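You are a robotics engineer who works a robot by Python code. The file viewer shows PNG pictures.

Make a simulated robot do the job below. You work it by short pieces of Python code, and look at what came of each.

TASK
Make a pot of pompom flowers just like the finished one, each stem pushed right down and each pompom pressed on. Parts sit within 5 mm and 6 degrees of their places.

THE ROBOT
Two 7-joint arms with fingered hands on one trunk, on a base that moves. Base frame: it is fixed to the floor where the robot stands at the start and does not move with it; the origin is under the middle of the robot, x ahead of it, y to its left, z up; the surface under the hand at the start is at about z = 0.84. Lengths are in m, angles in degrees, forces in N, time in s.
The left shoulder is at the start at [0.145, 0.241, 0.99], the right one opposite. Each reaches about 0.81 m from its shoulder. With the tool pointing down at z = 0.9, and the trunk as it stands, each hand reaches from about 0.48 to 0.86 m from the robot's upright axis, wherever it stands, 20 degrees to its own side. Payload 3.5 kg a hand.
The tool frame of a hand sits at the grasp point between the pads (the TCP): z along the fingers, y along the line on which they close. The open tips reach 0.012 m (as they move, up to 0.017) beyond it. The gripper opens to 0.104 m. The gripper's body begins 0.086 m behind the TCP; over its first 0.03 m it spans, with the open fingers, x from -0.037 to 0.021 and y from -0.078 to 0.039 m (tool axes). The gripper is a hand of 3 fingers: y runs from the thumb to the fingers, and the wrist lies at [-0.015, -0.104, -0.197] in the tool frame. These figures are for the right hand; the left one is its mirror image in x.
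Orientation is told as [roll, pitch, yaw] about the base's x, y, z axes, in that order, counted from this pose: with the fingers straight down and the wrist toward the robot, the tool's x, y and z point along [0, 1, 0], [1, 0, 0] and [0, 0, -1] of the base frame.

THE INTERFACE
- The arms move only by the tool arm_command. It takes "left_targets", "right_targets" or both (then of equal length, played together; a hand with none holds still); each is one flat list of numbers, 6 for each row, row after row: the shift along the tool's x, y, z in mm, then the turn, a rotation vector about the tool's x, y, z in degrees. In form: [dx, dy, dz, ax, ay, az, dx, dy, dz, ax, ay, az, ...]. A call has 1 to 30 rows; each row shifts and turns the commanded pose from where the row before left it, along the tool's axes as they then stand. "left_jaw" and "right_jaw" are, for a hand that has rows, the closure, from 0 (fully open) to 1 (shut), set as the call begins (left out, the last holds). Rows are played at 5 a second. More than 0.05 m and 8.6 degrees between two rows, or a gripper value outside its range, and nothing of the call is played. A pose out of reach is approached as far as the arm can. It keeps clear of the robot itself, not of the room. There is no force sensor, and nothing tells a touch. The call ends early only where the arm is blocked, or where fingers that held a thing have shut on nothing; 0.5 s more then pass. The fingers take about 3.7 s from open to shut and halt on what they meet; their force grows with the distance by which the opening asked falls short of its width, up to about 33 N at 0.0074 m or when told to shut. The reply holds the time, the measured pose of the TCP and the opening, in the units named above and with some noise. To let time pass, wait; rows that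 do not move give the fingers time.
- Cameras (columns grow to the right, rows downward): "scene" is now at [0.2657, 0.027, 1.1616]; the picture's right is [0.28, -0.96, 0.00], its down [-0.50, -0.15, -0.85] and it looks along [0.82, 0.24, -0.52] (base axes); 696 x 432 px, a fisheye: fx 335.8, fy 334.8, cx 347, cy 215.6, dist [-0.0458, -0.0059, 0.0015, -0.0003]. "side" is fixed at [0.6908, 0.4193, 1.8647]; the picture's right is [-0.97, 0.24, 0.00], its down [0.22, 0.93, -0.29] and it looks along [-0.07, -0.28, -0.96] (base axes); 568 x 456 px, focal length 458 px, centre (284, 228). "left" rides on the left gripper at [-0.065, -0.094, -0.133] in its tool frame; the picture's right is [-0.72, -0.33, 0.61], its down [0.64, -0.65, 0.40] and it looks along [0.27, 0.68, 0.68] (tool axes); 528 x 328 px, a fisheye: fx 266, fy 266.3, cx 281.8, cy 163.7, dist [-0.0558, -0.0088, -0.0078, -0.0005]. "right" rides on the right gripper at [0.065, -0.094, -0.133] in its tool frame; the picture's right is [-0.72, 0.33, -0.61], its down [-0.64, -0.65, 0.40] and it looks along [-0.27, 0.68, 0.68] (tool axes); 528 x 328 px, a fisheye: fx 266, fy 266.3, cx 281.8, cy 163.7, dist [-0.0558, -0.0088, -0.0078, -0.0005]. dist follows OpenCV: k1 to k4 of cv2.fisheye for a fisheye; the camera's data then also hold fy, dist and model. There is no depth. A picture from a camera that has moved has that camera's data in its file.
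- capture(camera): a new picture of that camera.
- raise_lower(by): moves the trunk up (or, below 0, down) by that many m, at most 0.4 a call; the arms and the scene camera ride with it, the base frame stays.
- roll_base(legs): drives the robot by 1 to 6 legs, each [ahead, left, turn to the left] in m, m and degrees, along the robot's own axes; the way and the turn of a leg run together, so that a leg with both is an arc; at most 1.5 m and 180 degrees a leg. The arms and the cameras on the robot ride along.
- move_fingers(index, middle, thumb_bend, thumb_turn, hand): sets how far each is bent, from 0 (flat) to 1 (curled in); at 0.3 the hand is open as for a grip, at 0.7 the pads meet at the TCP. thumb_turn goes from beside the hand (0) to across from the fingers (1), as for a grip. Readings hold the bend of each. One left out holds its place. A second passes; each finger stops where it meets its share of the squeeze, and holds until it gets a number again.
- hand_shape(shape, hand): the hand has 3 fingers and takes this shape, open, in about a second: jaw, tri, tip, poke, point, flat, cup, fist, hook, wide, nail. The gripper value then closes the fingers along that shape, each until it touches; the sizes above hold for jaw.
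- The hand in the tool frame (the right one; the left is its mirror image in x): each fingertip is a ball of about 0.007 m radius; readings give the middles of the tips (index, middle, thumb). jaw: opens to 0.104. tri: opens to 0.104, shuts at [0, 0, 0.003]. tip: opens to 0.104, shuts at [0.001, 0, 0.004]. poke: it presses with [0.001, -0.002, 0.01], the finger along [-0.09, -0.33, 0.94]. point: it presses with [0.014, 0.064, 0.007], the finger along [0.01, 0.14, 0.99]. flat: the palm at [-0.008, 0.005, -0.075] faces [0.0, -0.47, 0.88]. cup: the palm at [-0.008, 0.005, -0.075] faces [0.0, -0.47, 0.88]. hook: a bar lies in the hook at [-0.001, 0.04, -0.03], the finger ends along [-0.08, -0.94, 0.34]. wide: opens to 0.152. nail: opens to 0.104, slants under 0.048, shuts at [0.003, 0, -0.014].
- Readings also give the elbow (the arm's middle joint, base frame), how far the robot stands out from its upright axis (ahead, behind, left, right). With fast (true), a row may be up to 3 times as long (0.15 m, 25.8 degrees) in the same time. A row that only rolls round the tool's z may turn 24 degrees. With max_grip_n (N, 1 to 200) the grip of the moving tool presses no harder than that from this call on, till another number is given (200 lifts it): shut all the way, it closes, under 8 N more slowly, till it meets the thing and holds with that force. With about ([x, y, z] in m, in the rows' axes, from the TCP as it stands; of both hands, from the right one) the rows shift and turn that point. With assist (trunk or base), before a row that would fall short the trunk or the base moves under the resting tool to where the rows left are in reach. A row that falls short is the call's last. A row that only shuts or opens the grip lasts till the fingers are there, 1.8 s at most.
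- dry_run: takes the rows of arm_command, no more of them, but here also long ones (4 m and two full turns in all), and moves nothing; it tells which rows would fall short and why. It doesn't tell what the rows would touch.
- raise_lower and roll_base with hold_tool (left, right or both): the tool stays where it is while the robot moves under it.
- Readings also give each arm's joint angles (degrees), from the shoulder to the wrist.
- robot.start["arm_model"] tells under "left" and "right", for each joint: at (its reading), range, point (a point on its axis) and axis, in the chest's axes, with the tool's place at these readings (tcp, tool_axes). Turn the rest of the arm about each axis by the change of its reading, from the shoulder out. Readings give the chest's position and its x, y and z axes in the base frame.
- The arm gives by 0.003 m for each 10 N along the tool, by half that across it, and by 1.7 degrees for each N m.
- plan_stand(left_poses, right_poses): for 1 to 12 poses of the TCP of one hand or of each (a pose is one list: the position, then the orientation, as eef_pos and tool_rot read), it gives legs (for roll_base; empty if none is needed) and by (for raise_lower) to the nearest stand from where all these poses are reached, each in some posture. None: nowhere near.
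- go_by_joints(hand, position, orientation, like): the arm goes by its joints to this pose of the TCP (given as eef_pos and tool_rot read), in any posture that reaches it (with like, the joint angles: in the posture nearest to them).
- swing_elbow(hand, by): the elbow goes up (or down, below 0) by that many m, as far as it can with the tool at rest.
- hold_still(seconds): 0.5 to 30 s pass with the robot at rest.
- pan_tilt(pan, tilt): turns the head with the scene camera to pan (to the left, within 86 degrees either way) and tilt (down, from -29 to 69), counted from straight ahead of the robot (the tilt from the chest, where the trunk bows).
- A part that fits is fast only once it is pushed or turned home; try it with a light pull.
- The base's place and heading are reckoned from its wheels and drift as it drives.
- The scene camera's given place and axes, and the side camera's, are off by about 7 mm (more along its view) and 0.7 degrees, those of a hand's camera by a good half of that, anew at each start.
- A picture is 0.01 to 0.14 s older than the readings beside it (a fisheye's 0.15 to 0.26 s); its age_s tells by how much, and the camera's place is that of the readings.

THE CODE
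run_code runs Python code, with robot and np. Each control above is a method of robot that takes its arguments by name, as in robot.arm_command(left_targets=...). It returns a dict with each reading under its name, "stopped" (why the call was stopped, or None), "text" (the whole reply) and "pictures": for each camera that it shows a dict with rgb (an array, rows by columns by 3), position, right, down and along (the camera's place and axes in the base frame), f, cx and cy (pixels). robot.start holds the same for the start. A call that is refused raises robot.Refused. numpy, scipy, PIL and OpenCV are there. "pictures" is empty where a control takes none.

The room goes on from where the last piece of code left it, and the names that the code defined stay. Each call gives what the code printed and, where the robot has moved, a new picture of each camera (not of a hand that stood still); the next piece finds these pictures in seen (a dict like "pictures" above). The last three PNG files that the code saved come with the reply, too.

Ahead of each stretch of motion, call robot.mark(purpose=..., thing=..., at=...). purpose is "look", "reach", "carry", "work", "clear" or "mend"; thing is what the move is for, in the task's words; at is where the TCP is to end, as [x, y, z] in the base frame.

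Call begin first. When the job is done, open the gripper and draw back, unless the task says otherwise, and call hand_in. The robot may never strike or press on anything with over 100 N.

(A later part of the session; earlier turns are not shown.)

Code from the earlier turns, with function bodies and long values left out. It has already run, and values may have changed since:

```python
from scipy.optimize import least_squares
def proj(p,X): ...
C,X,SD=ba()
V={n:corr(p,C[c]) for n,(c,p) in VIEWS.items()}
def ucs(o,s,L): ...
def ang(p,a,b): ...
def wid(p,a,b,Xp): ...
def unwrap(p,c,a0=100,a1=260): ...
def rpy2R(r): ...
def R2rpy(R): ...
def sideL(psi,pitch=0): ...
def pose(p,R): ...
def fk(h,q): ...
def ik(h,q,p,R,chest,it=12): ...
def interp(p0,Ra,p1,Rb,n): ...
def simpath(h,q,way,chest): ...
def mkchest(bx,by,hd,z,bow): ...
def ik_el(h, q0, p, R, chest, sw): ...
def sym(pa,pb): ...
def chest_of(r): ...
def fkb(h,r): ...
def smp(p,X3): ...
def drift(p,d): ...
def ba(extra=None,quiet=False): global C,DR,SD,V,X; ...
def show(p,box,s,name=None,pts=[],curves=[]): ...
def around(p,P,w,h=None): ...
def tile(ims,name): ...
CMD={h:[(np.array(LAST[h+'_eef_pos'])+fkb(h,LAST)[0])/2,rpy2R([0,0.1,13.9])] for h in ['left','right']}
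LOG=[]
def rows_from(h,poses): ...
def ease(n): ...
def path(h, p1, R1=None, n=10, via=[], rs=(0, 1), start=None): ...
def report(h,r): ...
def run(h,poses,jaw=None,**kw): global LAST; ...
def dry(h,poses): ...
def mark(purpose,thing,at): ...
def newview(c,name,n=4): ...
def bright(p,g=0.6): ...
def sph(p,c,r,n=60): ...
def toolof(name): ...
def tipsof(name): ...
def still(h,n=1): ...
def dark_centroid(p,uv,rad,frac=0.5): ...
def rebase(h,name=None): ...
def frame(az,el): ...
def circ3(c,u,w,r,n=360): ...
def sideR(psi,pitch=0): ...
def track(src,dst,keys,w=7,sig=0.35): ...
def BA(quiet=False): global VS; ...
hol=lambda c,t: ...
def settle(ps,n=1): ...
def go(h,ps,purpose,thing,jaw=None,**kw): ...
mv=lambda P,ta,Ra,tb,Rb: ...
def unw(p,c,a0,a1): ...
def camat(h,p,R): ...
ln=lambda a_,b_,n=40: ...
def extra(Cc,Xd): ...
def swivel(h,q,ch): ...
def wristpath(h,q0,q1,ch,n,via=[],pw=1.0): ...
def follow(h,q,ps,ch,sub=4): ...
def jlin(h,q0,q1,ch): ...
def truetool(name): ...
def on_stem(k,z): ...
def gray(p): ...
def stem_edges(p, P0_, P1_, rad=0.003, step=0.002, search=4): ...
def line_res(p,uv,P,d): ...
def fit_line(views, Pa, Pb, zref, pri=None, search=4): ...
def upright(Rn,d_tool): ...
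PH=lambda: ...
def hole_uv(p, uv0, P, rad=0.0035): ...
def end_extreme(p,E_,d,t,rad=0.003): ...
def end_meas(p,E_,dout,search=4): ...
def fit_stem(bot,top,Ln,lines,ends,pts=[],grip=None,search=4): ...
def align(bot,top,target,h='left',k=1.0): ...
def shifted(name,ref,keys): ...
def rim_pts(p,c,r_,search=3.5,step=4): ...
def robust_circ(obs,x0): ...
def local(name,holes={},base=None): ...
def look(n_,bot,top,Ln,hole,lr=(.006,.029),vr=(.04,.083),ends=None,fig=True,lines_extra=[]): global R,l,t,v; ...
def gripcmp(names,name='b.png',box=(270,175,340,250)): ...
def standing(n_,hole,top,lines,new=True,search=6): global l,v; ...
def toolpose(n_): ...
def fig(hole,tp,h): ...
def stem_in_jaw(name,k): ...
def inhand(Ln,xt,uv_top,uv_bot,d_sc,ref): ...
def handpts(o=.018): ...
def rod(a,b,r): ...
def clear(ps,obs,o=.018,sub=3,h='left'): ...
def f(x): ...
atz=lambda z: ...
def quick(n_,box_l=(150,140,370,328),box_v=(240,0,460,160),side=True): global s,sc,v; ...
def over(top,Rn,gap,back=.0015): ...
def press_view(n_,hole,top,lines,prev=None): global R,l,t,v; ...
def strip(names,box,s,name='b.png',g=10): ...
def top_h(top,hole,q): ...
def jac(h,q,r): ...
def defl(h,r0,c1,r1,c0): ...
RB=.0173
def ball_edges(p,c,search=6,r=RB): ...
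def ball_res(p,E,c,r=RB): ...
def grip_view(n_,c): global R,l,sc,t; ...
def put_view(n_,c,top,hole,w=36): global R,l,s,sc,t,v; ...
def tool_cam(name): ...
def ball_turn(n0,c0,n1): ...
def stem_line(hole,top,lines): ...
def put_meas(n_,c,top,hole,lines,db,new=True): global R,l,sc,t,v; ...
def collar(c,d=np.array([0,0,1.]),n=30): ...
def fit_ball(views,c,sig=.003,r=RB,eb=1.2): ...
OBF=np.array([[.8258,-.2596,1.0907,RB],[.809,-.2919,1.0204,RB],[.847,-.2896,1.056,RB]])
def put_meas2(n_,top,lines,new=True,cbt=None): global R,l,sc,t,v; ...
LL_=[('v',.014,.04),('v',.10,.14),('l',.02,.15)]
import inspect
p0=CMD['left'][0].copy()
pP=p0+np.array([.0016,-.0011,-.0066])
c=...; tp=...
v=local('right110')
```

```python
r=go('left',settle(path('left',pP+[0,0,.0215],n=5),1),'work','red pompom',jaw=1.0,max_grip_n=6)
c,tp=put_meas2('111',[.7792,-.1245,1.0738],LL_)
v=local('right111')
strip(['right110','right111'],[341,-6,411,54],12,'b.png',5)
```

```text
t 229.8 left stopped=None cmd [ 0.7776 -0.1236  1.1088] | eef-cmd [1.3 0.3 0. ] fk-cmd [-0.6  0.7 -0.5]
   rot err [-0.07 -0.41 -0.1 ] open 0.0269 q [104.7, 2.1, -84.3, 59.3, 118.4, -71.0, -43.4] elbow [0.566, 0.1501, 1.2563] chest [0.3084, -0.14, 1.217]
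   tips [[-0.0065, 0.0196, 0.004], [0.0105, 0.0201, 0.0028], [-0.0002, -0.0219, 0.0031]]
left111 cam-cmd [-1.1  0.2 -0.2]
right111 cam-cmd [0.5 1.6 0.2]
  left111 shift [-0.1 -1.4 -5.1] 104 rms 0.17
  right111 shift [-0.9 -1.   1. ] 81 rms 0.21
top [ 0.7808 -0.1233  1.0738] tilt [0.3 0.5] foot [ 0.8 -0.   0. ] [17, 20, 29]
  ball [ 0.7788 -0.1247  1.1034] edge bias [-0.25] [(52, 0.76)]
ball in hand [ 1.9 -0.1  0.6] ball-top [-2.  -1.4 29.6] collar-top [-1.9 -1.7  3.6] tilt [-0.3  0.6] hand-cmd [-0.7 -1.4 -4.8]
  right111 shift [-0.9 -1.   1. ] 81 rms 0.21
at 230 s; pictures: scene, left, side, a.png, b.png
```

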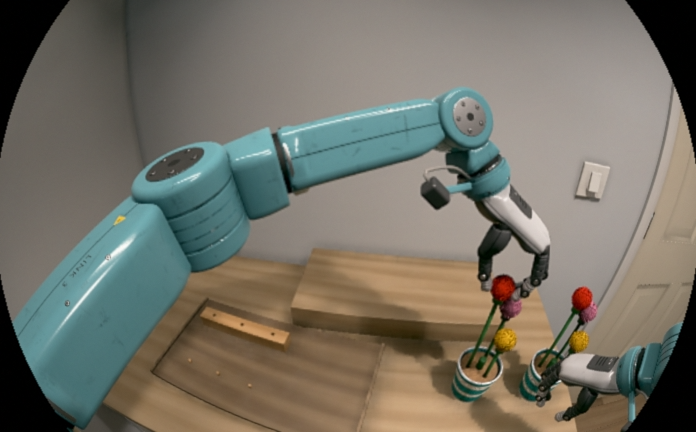

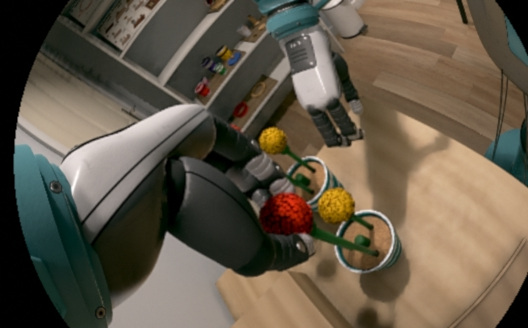

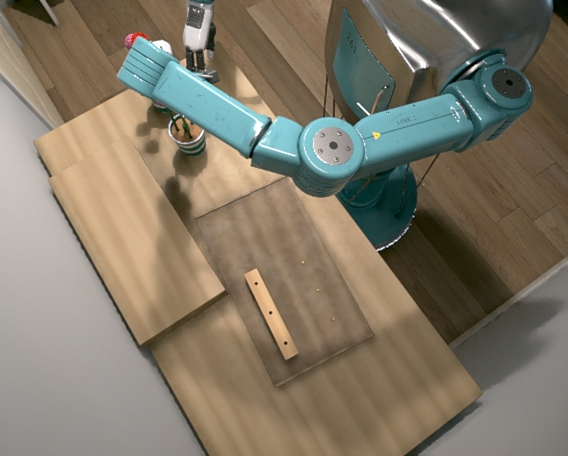

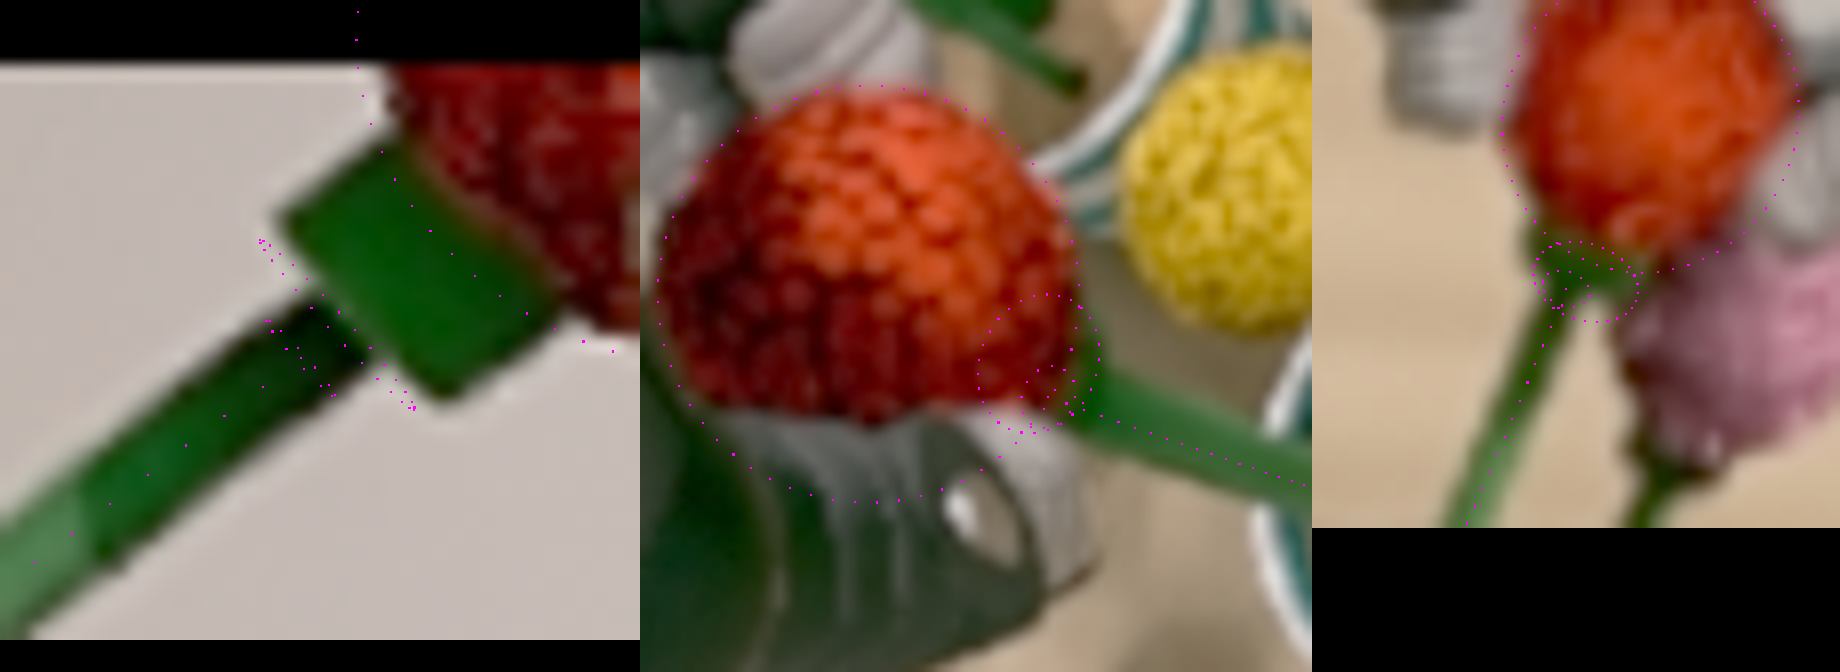

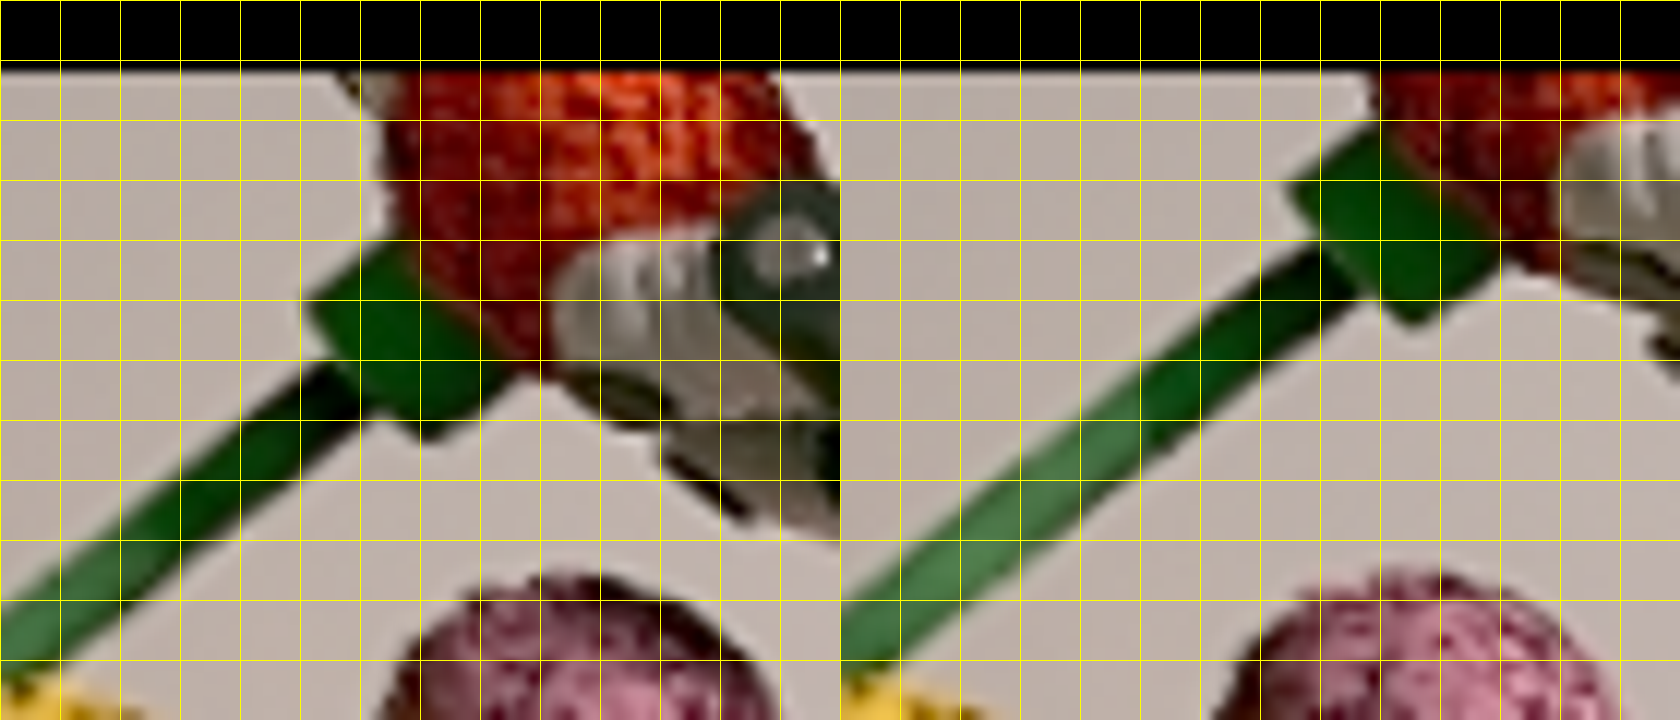

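```python
r=go('left',settle(path('left',pP+[-.0002,0,.0028],n=5),1),'work','long stem with red pompom')
c,tp=put_meas2('112',[.7792,-.1245,1.0738],LL_)
strip(['right110','right112'],[341,-6,411,54],12,'b.png',5)
```

```text
t 231.0 left stopped=None cmd [ 0.7774 -0.1236  1.0901] | eef-cmd [0.8 0.1 0.9] fk-cmd [-0.4  0.9 -0.4]
   rot err [-0.16 -0.42 -0.1 ] open 0.027 q [102.7, 2.6, -84.8, 60.6, 117.0, -69.4, -43.4] elbow [0.5677, 0.1555, 1.2497] chest [0.3082, -0.14, 1.217]
   tips [[-0.0065, 0.0196, 0.004], [0.0105, 0.0201, 0.0028], [-0.0002, -0.0219, 0.0031]]
left112 cam-cmd [-0.7  0.8  0.2]
right112 cam-cmd [0.4 1.7 0.2]
  left112 shift [-0.6 -1.3 -2.9] 100 rms 0.24
  right112 shift [-0.9 -1.1  0.9] 79 rms 0.24
top [ 0.7811 -0.1232  1.0738] tilt [0.5 0.5] foot [ 0.4 -0.1  0. ] [17, 20, 20]
  ball [ 0.7785 -0.1246  1.0876] edge bias [-0.35] [(52, 1.0)]
ball in hand [1.7 0.1 0.6] ball-top [-2.5 -1.4 13.8] collar-top [ -2.4  -1.8 -12.2] tilt [-0.4  0.8] hand-cmd [-0.6 -1.1 -1.9]
at 231 s; pictures: scene, left, side, a.png, b.png
```

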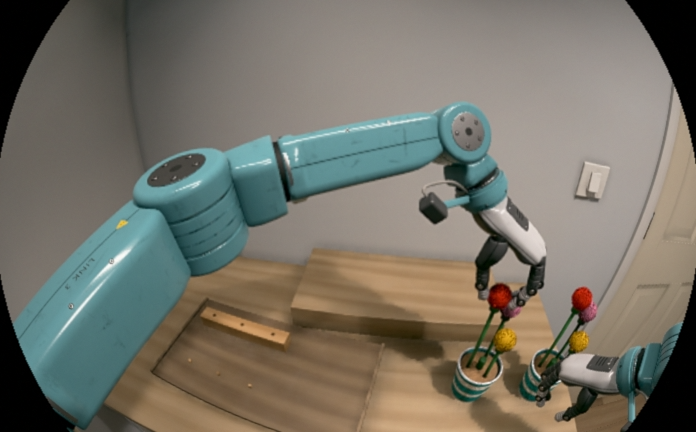

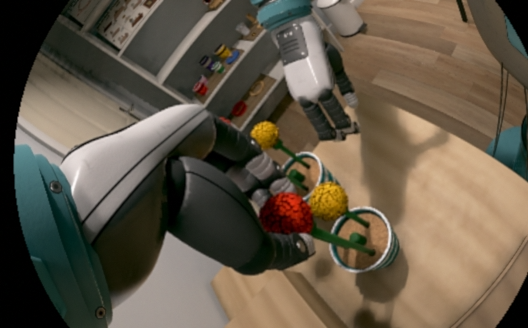

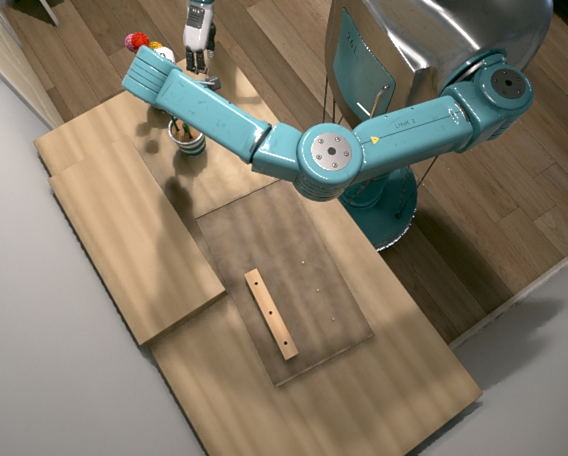

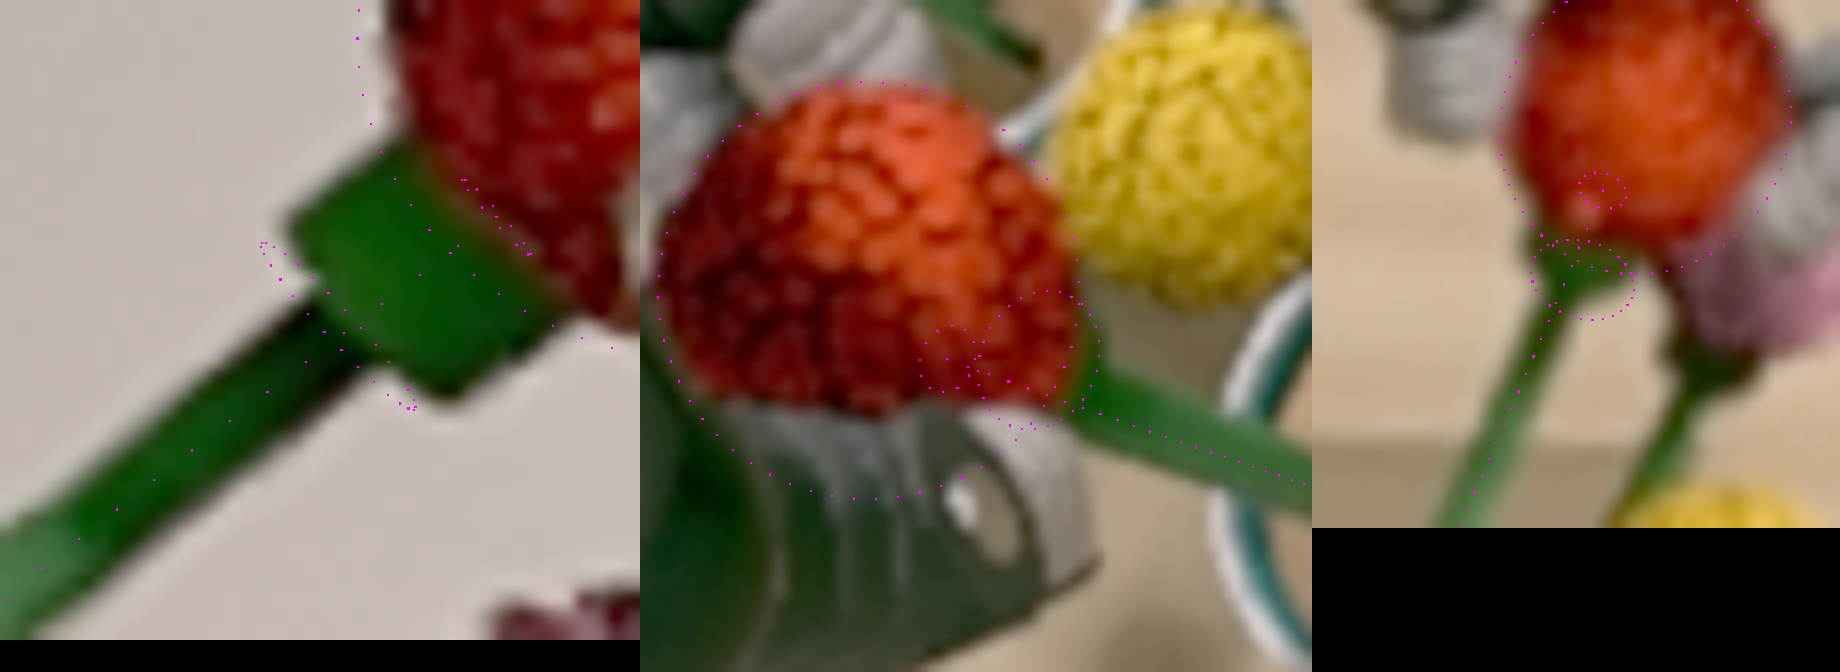

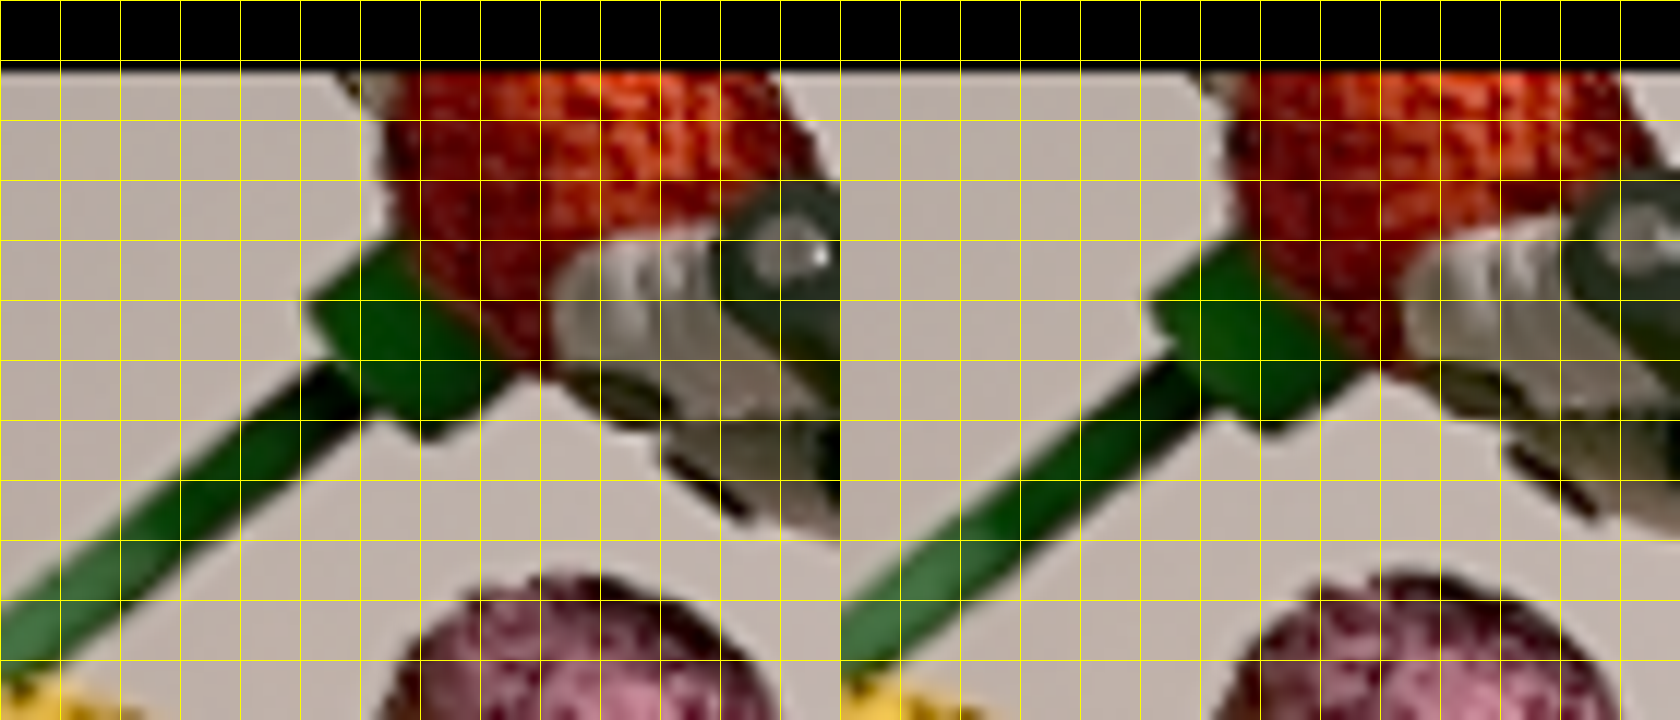

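```python
r=go('left',still('left',1),'clear','red pompom',jaw=0.58)
c,tp=put_meas2('113',[.7792,-.1245,1.0738],LL_)
strip(['right112','right113'],[341,-6,411,54],12,'b.png',5)
```

```text
t 232.3 left stopped=None cmd [ 0.7774 -0.1236  1.0901] | eef-cmd [-0.1  0.5 -0.5] fk-cmd [-0.8  0.5 -1.4]
   rot err [-0.07 -0.41 -0.1 ] open 0.0427 q [102.6, 2.6, -84.8, 60.7, 117.0, -69.4, -43.4] elbow [0.5649, 0.1574, 1.2493] chest [0.3085, -0.14, 1.2169]
   tips [[-0.0054, 0.0293, 0.0034], [0.011, 0.0294, 0.004], [-0.0004, -0.0299, 0.0032]]
left113 cam-cmd [-0.8  1.5 -1.8]
right113 cam-cmd [0.7 1.7 0.1]
  left113 shift [-1.  -3.3 -2.6] 105 rms 0.17
  right113 shift [-1.  -1.1  1. ] 79 rms 0.21
top [ 0.7813 -0.1239  1.0738] tilt [0.6 0.4] foot [ 0.3 -0.5  0. ] [17, 20, 22]
  ball [ 0.7787 -0.1265  1.0868] edge bias [-0.29] [(72, 0.98)]
ball in hand [ 2.   1.3 -0.7] ball-top [-2.6 -2.6 13. ] collar-top [ -2.4  -2.8 -13. ] tilt [-0.4  0.6] hand-cmd [-0.8 -1.8 -3.9]
at 232 s; pictures: scene, left, side, a.png, b.png
```

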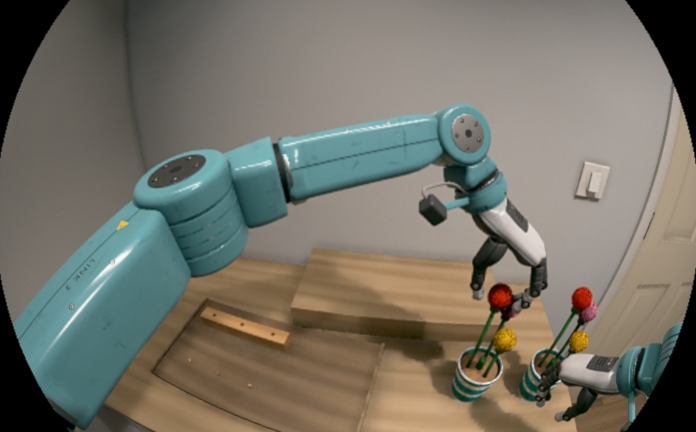

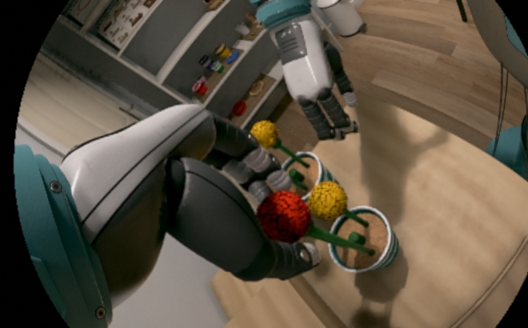

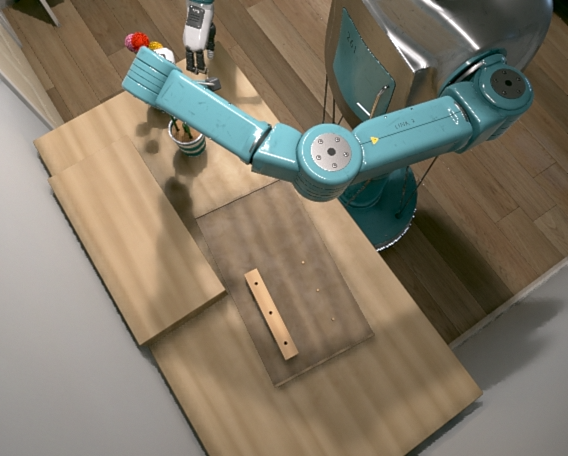

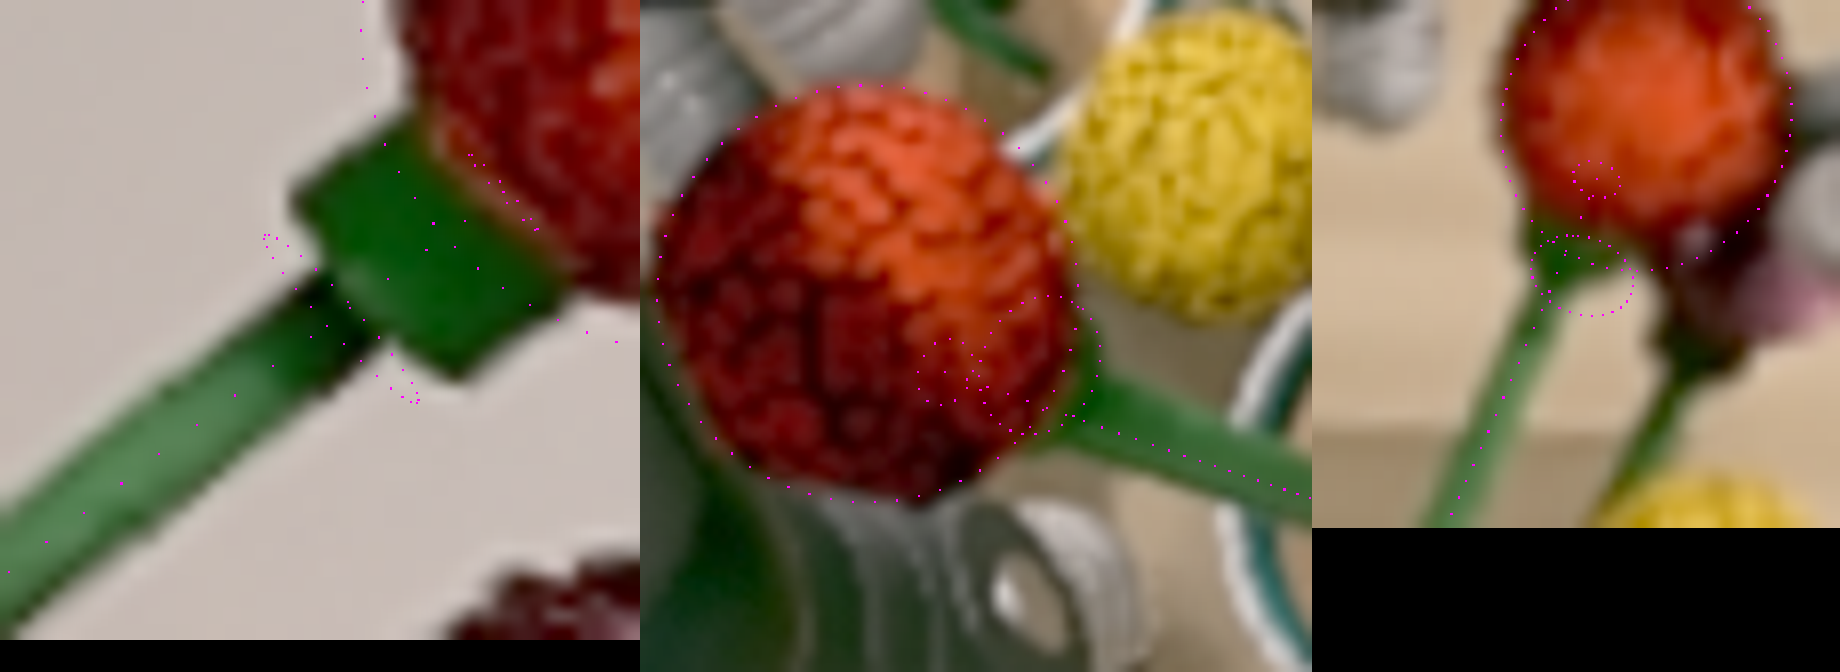

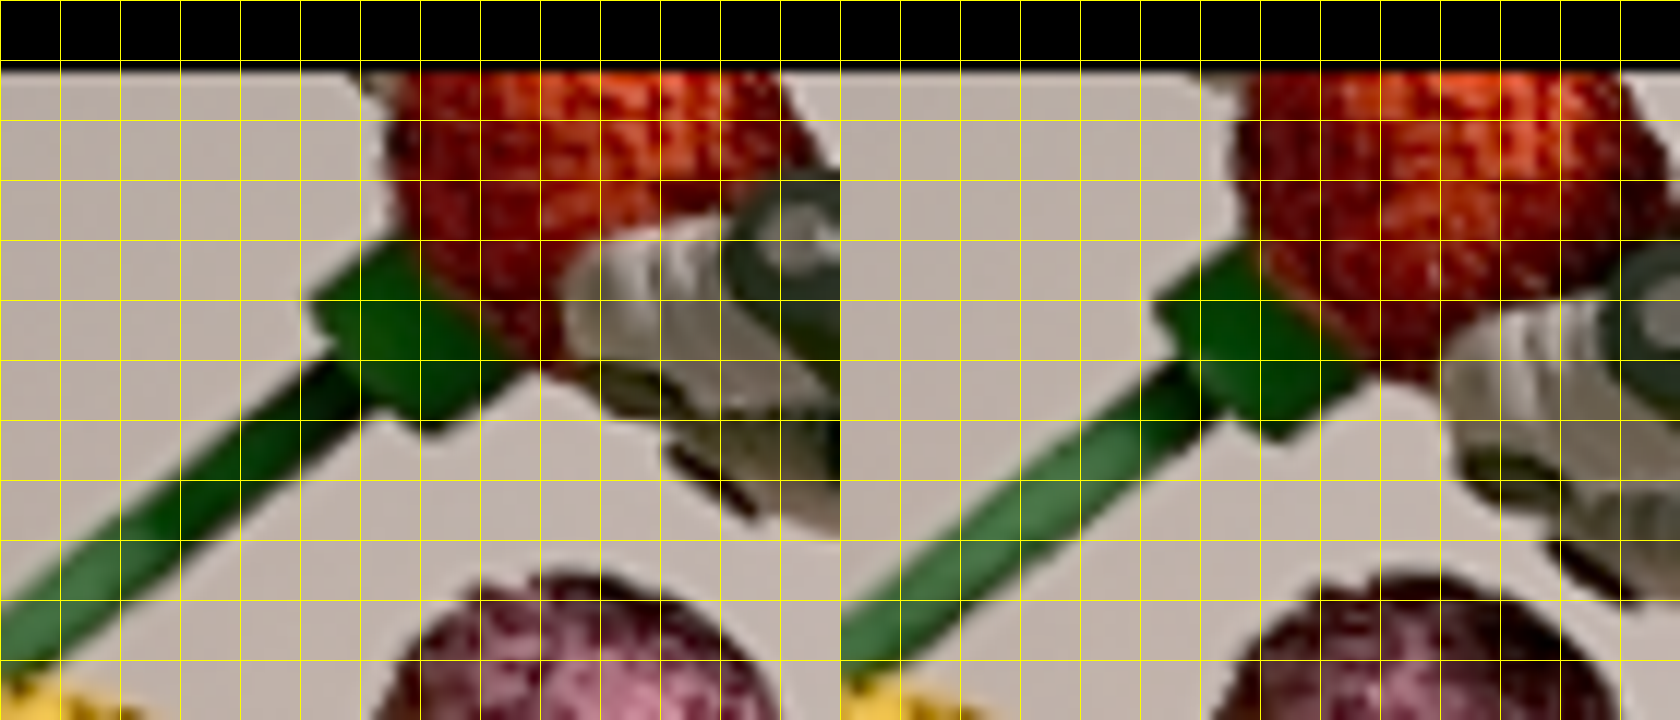

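```python
pl=CMD['left'][0].copy(); pr=CMD['right'][0].copy()
ps1=path('left',pl+[0,0,.05],n=5)
print(dry('left',ps1))
ps2=path('left',[.68,.04,1.13],n=10,start=ps1[-1],via=[ps1[-1][0]+[-.01,.03,.015]])
psr=path('right',[.63,-.33,1.0],n=10)
print(dry('left',ps1+ps2)); print(dry('right',psr))
```

```text
every row is in reach
left fingertips at the last pose, as now bent (base frame): [[0.774, -0.153, 1.136], [0.791, -0.152, 1.136], [0.775, -0.094, 1.137]]
None
every row is in reach
left fingertips at the last pose, as now bent (base frame): [[0.677, 0.01, 1.126], [0.694, 0.012, 1.126], [0.678, 0.07, 1.127]]
None
right hand would fall short: row 6, 7, 8, 9 (row 6: joint 4 at its end (1 is at the shoulder); short by 0.005 m and 0.0 degrees; the last pose is in reach with the trunk moved by 0.1 m; with assist the robot looks for a place from which the rows are in reach)
right fingertips at the last pose, as now bent (base frame): [[0.636, -0.309, 0.996], [0.65, -0.319, 0.996], [0.618, -0.346, 0.997]]
None
at 232 s; pictures: scene, side
```

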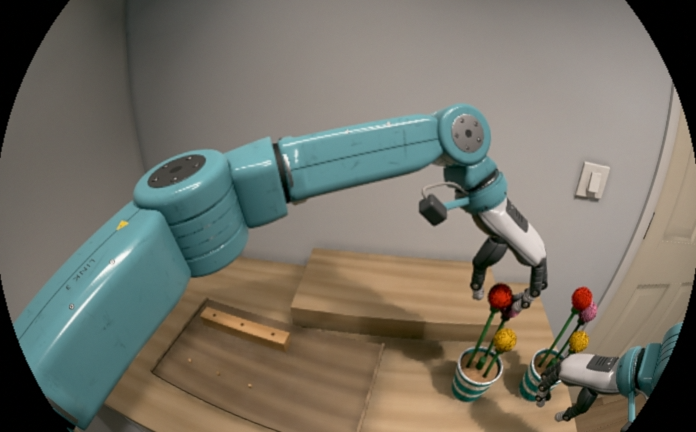

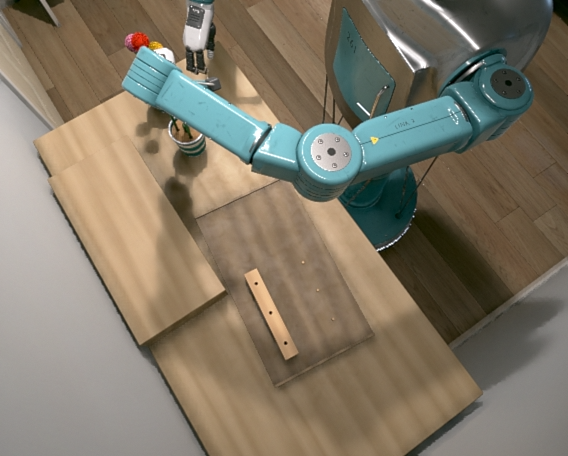

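```python
psr=path('right',[.67,-.35,.98],n=10)
d=robot.dry_run(right_targets=rows_from('right',psr))['text']; print(d)
print('right clearance to finished pot',clear(psr,OBF,o=.06,h='right'))
assert 'every row is in reach' in d
ps1=path('left',pl+[0,0,.052],n=6)
ps2=path('left',[.69,.04,1.145],n=10,start=ps1[-1],via=[ps1[-1][0]+[-.01,.03,.015]])
r=go('left',ps1,'clear','red pompom')
a=dict(left_targets=rows_from('left',ps2),right_targets=rows_from('right',psr))
d=robot.dry_run(**a)['text']; print(d)
assert 'every row is in reach' in d
mark('clear','pot of pompom flowers',ps2[-1][0])
r=robot.arm_command(**a,left_jaw=0.2,right_jaw=0.3); LAST=r
CMD['left']=[ps2[-1][0].copy(),ps2[-1][1].copy()]; CMD['right']=[psr[-1][0].copy(),psr[-1][1].copy()]
print(r['text'])
```

```text
every row is in reach
right fingertips at the last pose, as now bent (base frame): [[0.676, -0.329, 0.976], [0.69, -0.338, 0.976], [0.658, -0.366, 0.978]]
right clearance to finished pot [55 55 56 57 60 63 68 72 77 80]
t 233.9 left stopped=None cmd [ 0.7774 -0.1236  1.1421] | eef-cmd [-1.2 -0.7  0. ] fk-cmd [-1.3 -0.7 -1.6]
   rot err [-0.17 -0.32  0.  ] open 0.0432 q [107.1, 0.6, -81.2, 56.2, 118.4, -75.1, -42.6] elbow [0.5636, 0.1441, 1.2735] chest [0.3086, -0.14, 1.2169]
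   tips [[-0.0054, 0.0293, 0.0034], [0.011, 0.0294, 0.004], [-0.0004, -0.0299, 0.0032]]
every row is in reach
left fingertips at the last pose, as now bent (base frame): [[0.687, 0.01, 1.14], [0.704, 0.012, 1.14], [0.688, 0.07, 1.141]]
right fingertips at the last pose, as now bent (base frame): [[0.676, -0.329, 0.976], [0.69, -0.338, 0.976], [0.658, -0.366, 0.978]]
clock: 236.4
left_eef_pos: [0.6899, 0.0392, 1.1451]
left_tool_rot: [-0.1, 0.0, -85.0]
left_opening: 0.0846
left_shape: jaw
left_bend: [0.38, 0.38, 0.37, 0.99]
left_fingertips: [[-0.0058, 0.0495, 0.0038], [0.0116, 0.0484, 0.0045], [0.0004, -0.0505, 0.0025]]
left_joint angles: [106.7, 35.8, -80.1, 91.6, 122.9, -77.0, -40.7]
left_elbow: [0.4825, 0.3091, 1.2647]
right_eef_pos: [0.6704, -0.3486, 0.9801]
right_tool_rot: [0.0, 0.0, 55.9]
right_opening: 0.0737
right_shape: jaw
right_bend: [0.42, 0.42, 0.42, 0.99]
right_fingertips: [[0.0058, 0.0434, 0.0043], [-0.0113, 0.0426, 0.0032], [0.0003, -0.0446, 0.0028]]
right_joint angles: [87.4, 96.3, -90.4, 140.6, 80.7, -46.1, 3.8]
right_elbow: [0.4548, -0.6632, 1.2172]
left joints allow a turn about the tool's z of: [110.0, -230.0]
right joints allow a turn about the tool's z of: [0.0, -210.0]
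trunk travel left (down, up): [-0.312, 0.442]
robot x, y, heading: [0.2678, -0.1519, 13.9]
stands out: [0.539, 0.24, 0.464, 0.609]
chest position: [0.3089, -0.1409, 1.2162]
chest axes: [[0.9639, 0.2384, -0.1188], [-0.2401, 0.9707, 0.0], [0.1153, 0.0285, 0.9929]]
head pan, tilt: [16.2, 31.5]
at 236 s; pictures: scene, right, left, side
```

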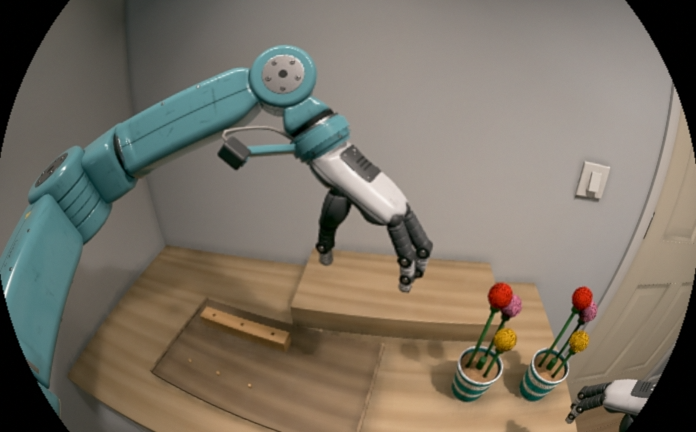

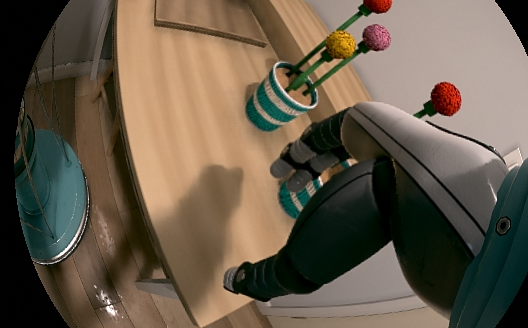

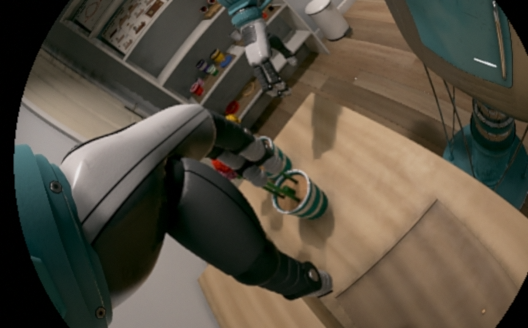

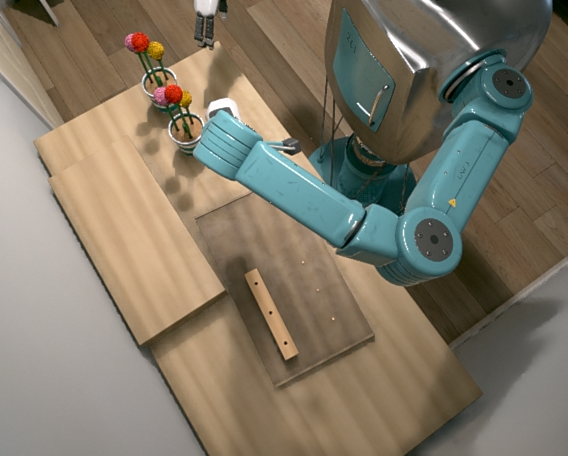

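```python
sd=newview('side','side114',6); sc=newview('scene','scene114',6); vr=newview('right','right114',6)
ideal={'Y':np.r_[X['HS'][:2],1.0195],'P':np.r_[X['HM'][:2],1.0545],'R':np.r_[X['HL'][:2],1.0895]}
vs=[local(k) for k in ['side114','scene114','right114']]
ims=[]
for q_,box,s_ in [(vs[0],[110,20,220,165],7),(vs[1],[440,270,610,410],7),(vs[2],[240,0,470,140],5)]:
    cv_=[sph(q_,c_,RB,60) for c_ in ideal.values()]+[ln(np.r_[c_[:2],.918],c_,40) for c_ in ideal.values()]
    ims.append(show(bright(q_,.8),box,s_,curves=cv_))
tile(ims[:2],'a.png'); tile(ims[2:],'b.png')
```

```text
right114 cam-cmd [0.2 1.1 0.7]
  side114 shift [ 0.2 -0.1  0.1] 87 rms 0.09
  scene114 shift [ 0.4 -0.6 -0.7] 90 rms 0.11
  right114 shift [-1.  -0.7  0.6] 99 rms 0.14
at 236 s; pictures: a.png, b.png
```

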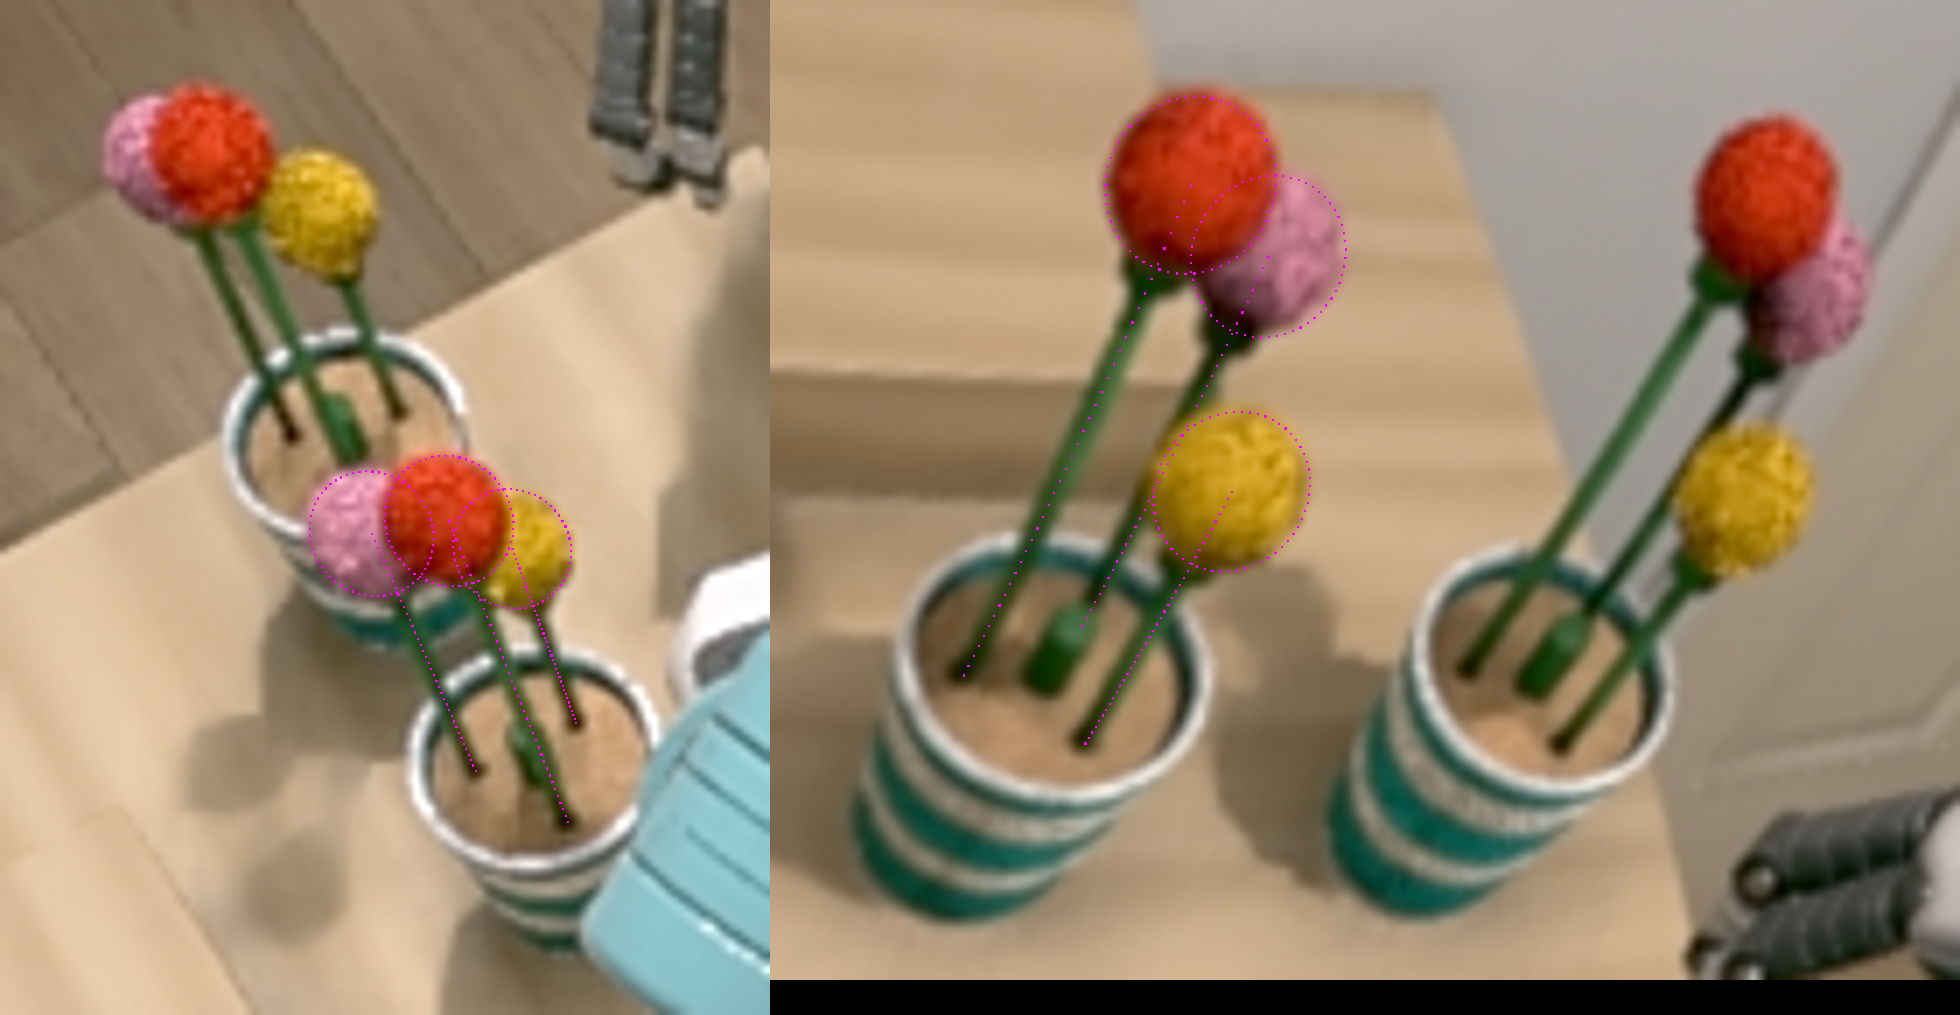

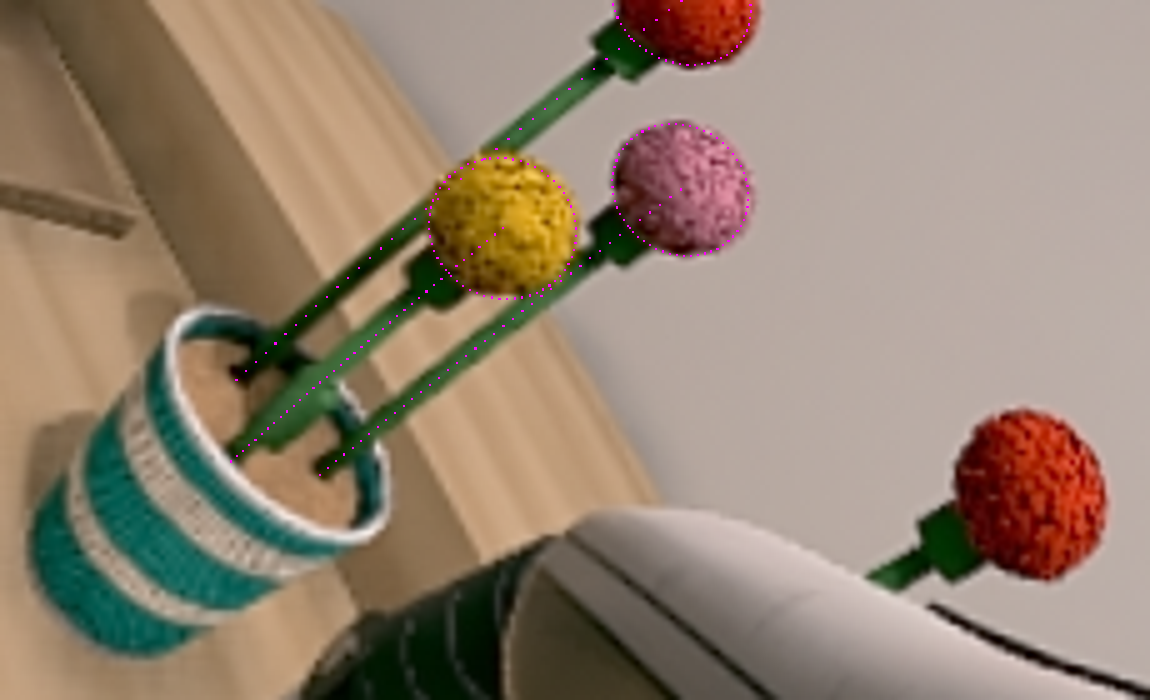

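```python
raw=[V['side114'],V['scene114'],V['right114']]
def tri2(obs,c0):
    return least_squares(lambda x:np.concatenate([proj(q,x)[0]-np.array(u) for q,u in obs]),c0,x_scale=.001).x
S=lambda x,y:(110+x/7-.5,20+y/7-.5); Cn=lambda x,y:(440+(x-770)/7-.5,270+y/7-.5)
fin={'Y':tri2([(raw[0],S(319,213)),(raw[1],Cn(1744,499))],[.81,-.29,1.02]),'P':tri2([(raw[0],S(166,160)),(raw[1],Cn(1808,287))],[.85,-.29,1.05]),'R':tri2([(raw[0],S(212,153)),(raw[1],Cn(1767,201))],[.826,-.26,1.09])}
our={'Y':tri2([(raw[0],S(511,549)),(raw[1],Cn(1231,490))],ideal['Y']),'P':tri2([(raw[0],S(371,532)),(raw[1],Cn(1269,254))],ideal['P']),'R':tri2([(raw[0],S(446,519)),(raw[1],Cn(1193,180))],ideal['R'])}
cf=np.mean(list(fin.values()),0); co=np.mean(list(our.values()),0)
for k in 'YPR': print(k,'ours',our[k].round(4),'finished',fin[k].round(4),'dz mm',round((our[k][2]-fin[k][2])*1e3,1),'dxy rel mm',(((our[k]-co)-(fin[k]-cf))[:2]*1e3).round(1),'off own hole mm',((our[k]-ideal[k])[:2]*1e3).round(1))
```

```text
Y ours [ 0.7704 -0.1594  1.0203] finished [ 0.8085 -0.2904  1.0217] dz mm -1.5 dxy rel mm [ 3.3 -4.7] off own hole mm [0.  0.8]
P ours [ 0.8053 -0.1495  1.056 ] finished [ 0.8455 -0.2906  1.0561] dz mm -0.1 dxy rel mm [1.3 5.4] off own hole mm [-0.3  0.6]
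R ours [ 0.7796 -0.124   1.0911] finished [ 0.8256 -0.2591  1.0912] dz mm -0.1 dxy rel mm [-4.6 -0.7] off own hole mm [0.3 0.4]
at 236 s; pictures: none, as the robot has not moved
```

Request:
hand_in()

```text
Handed in.
```

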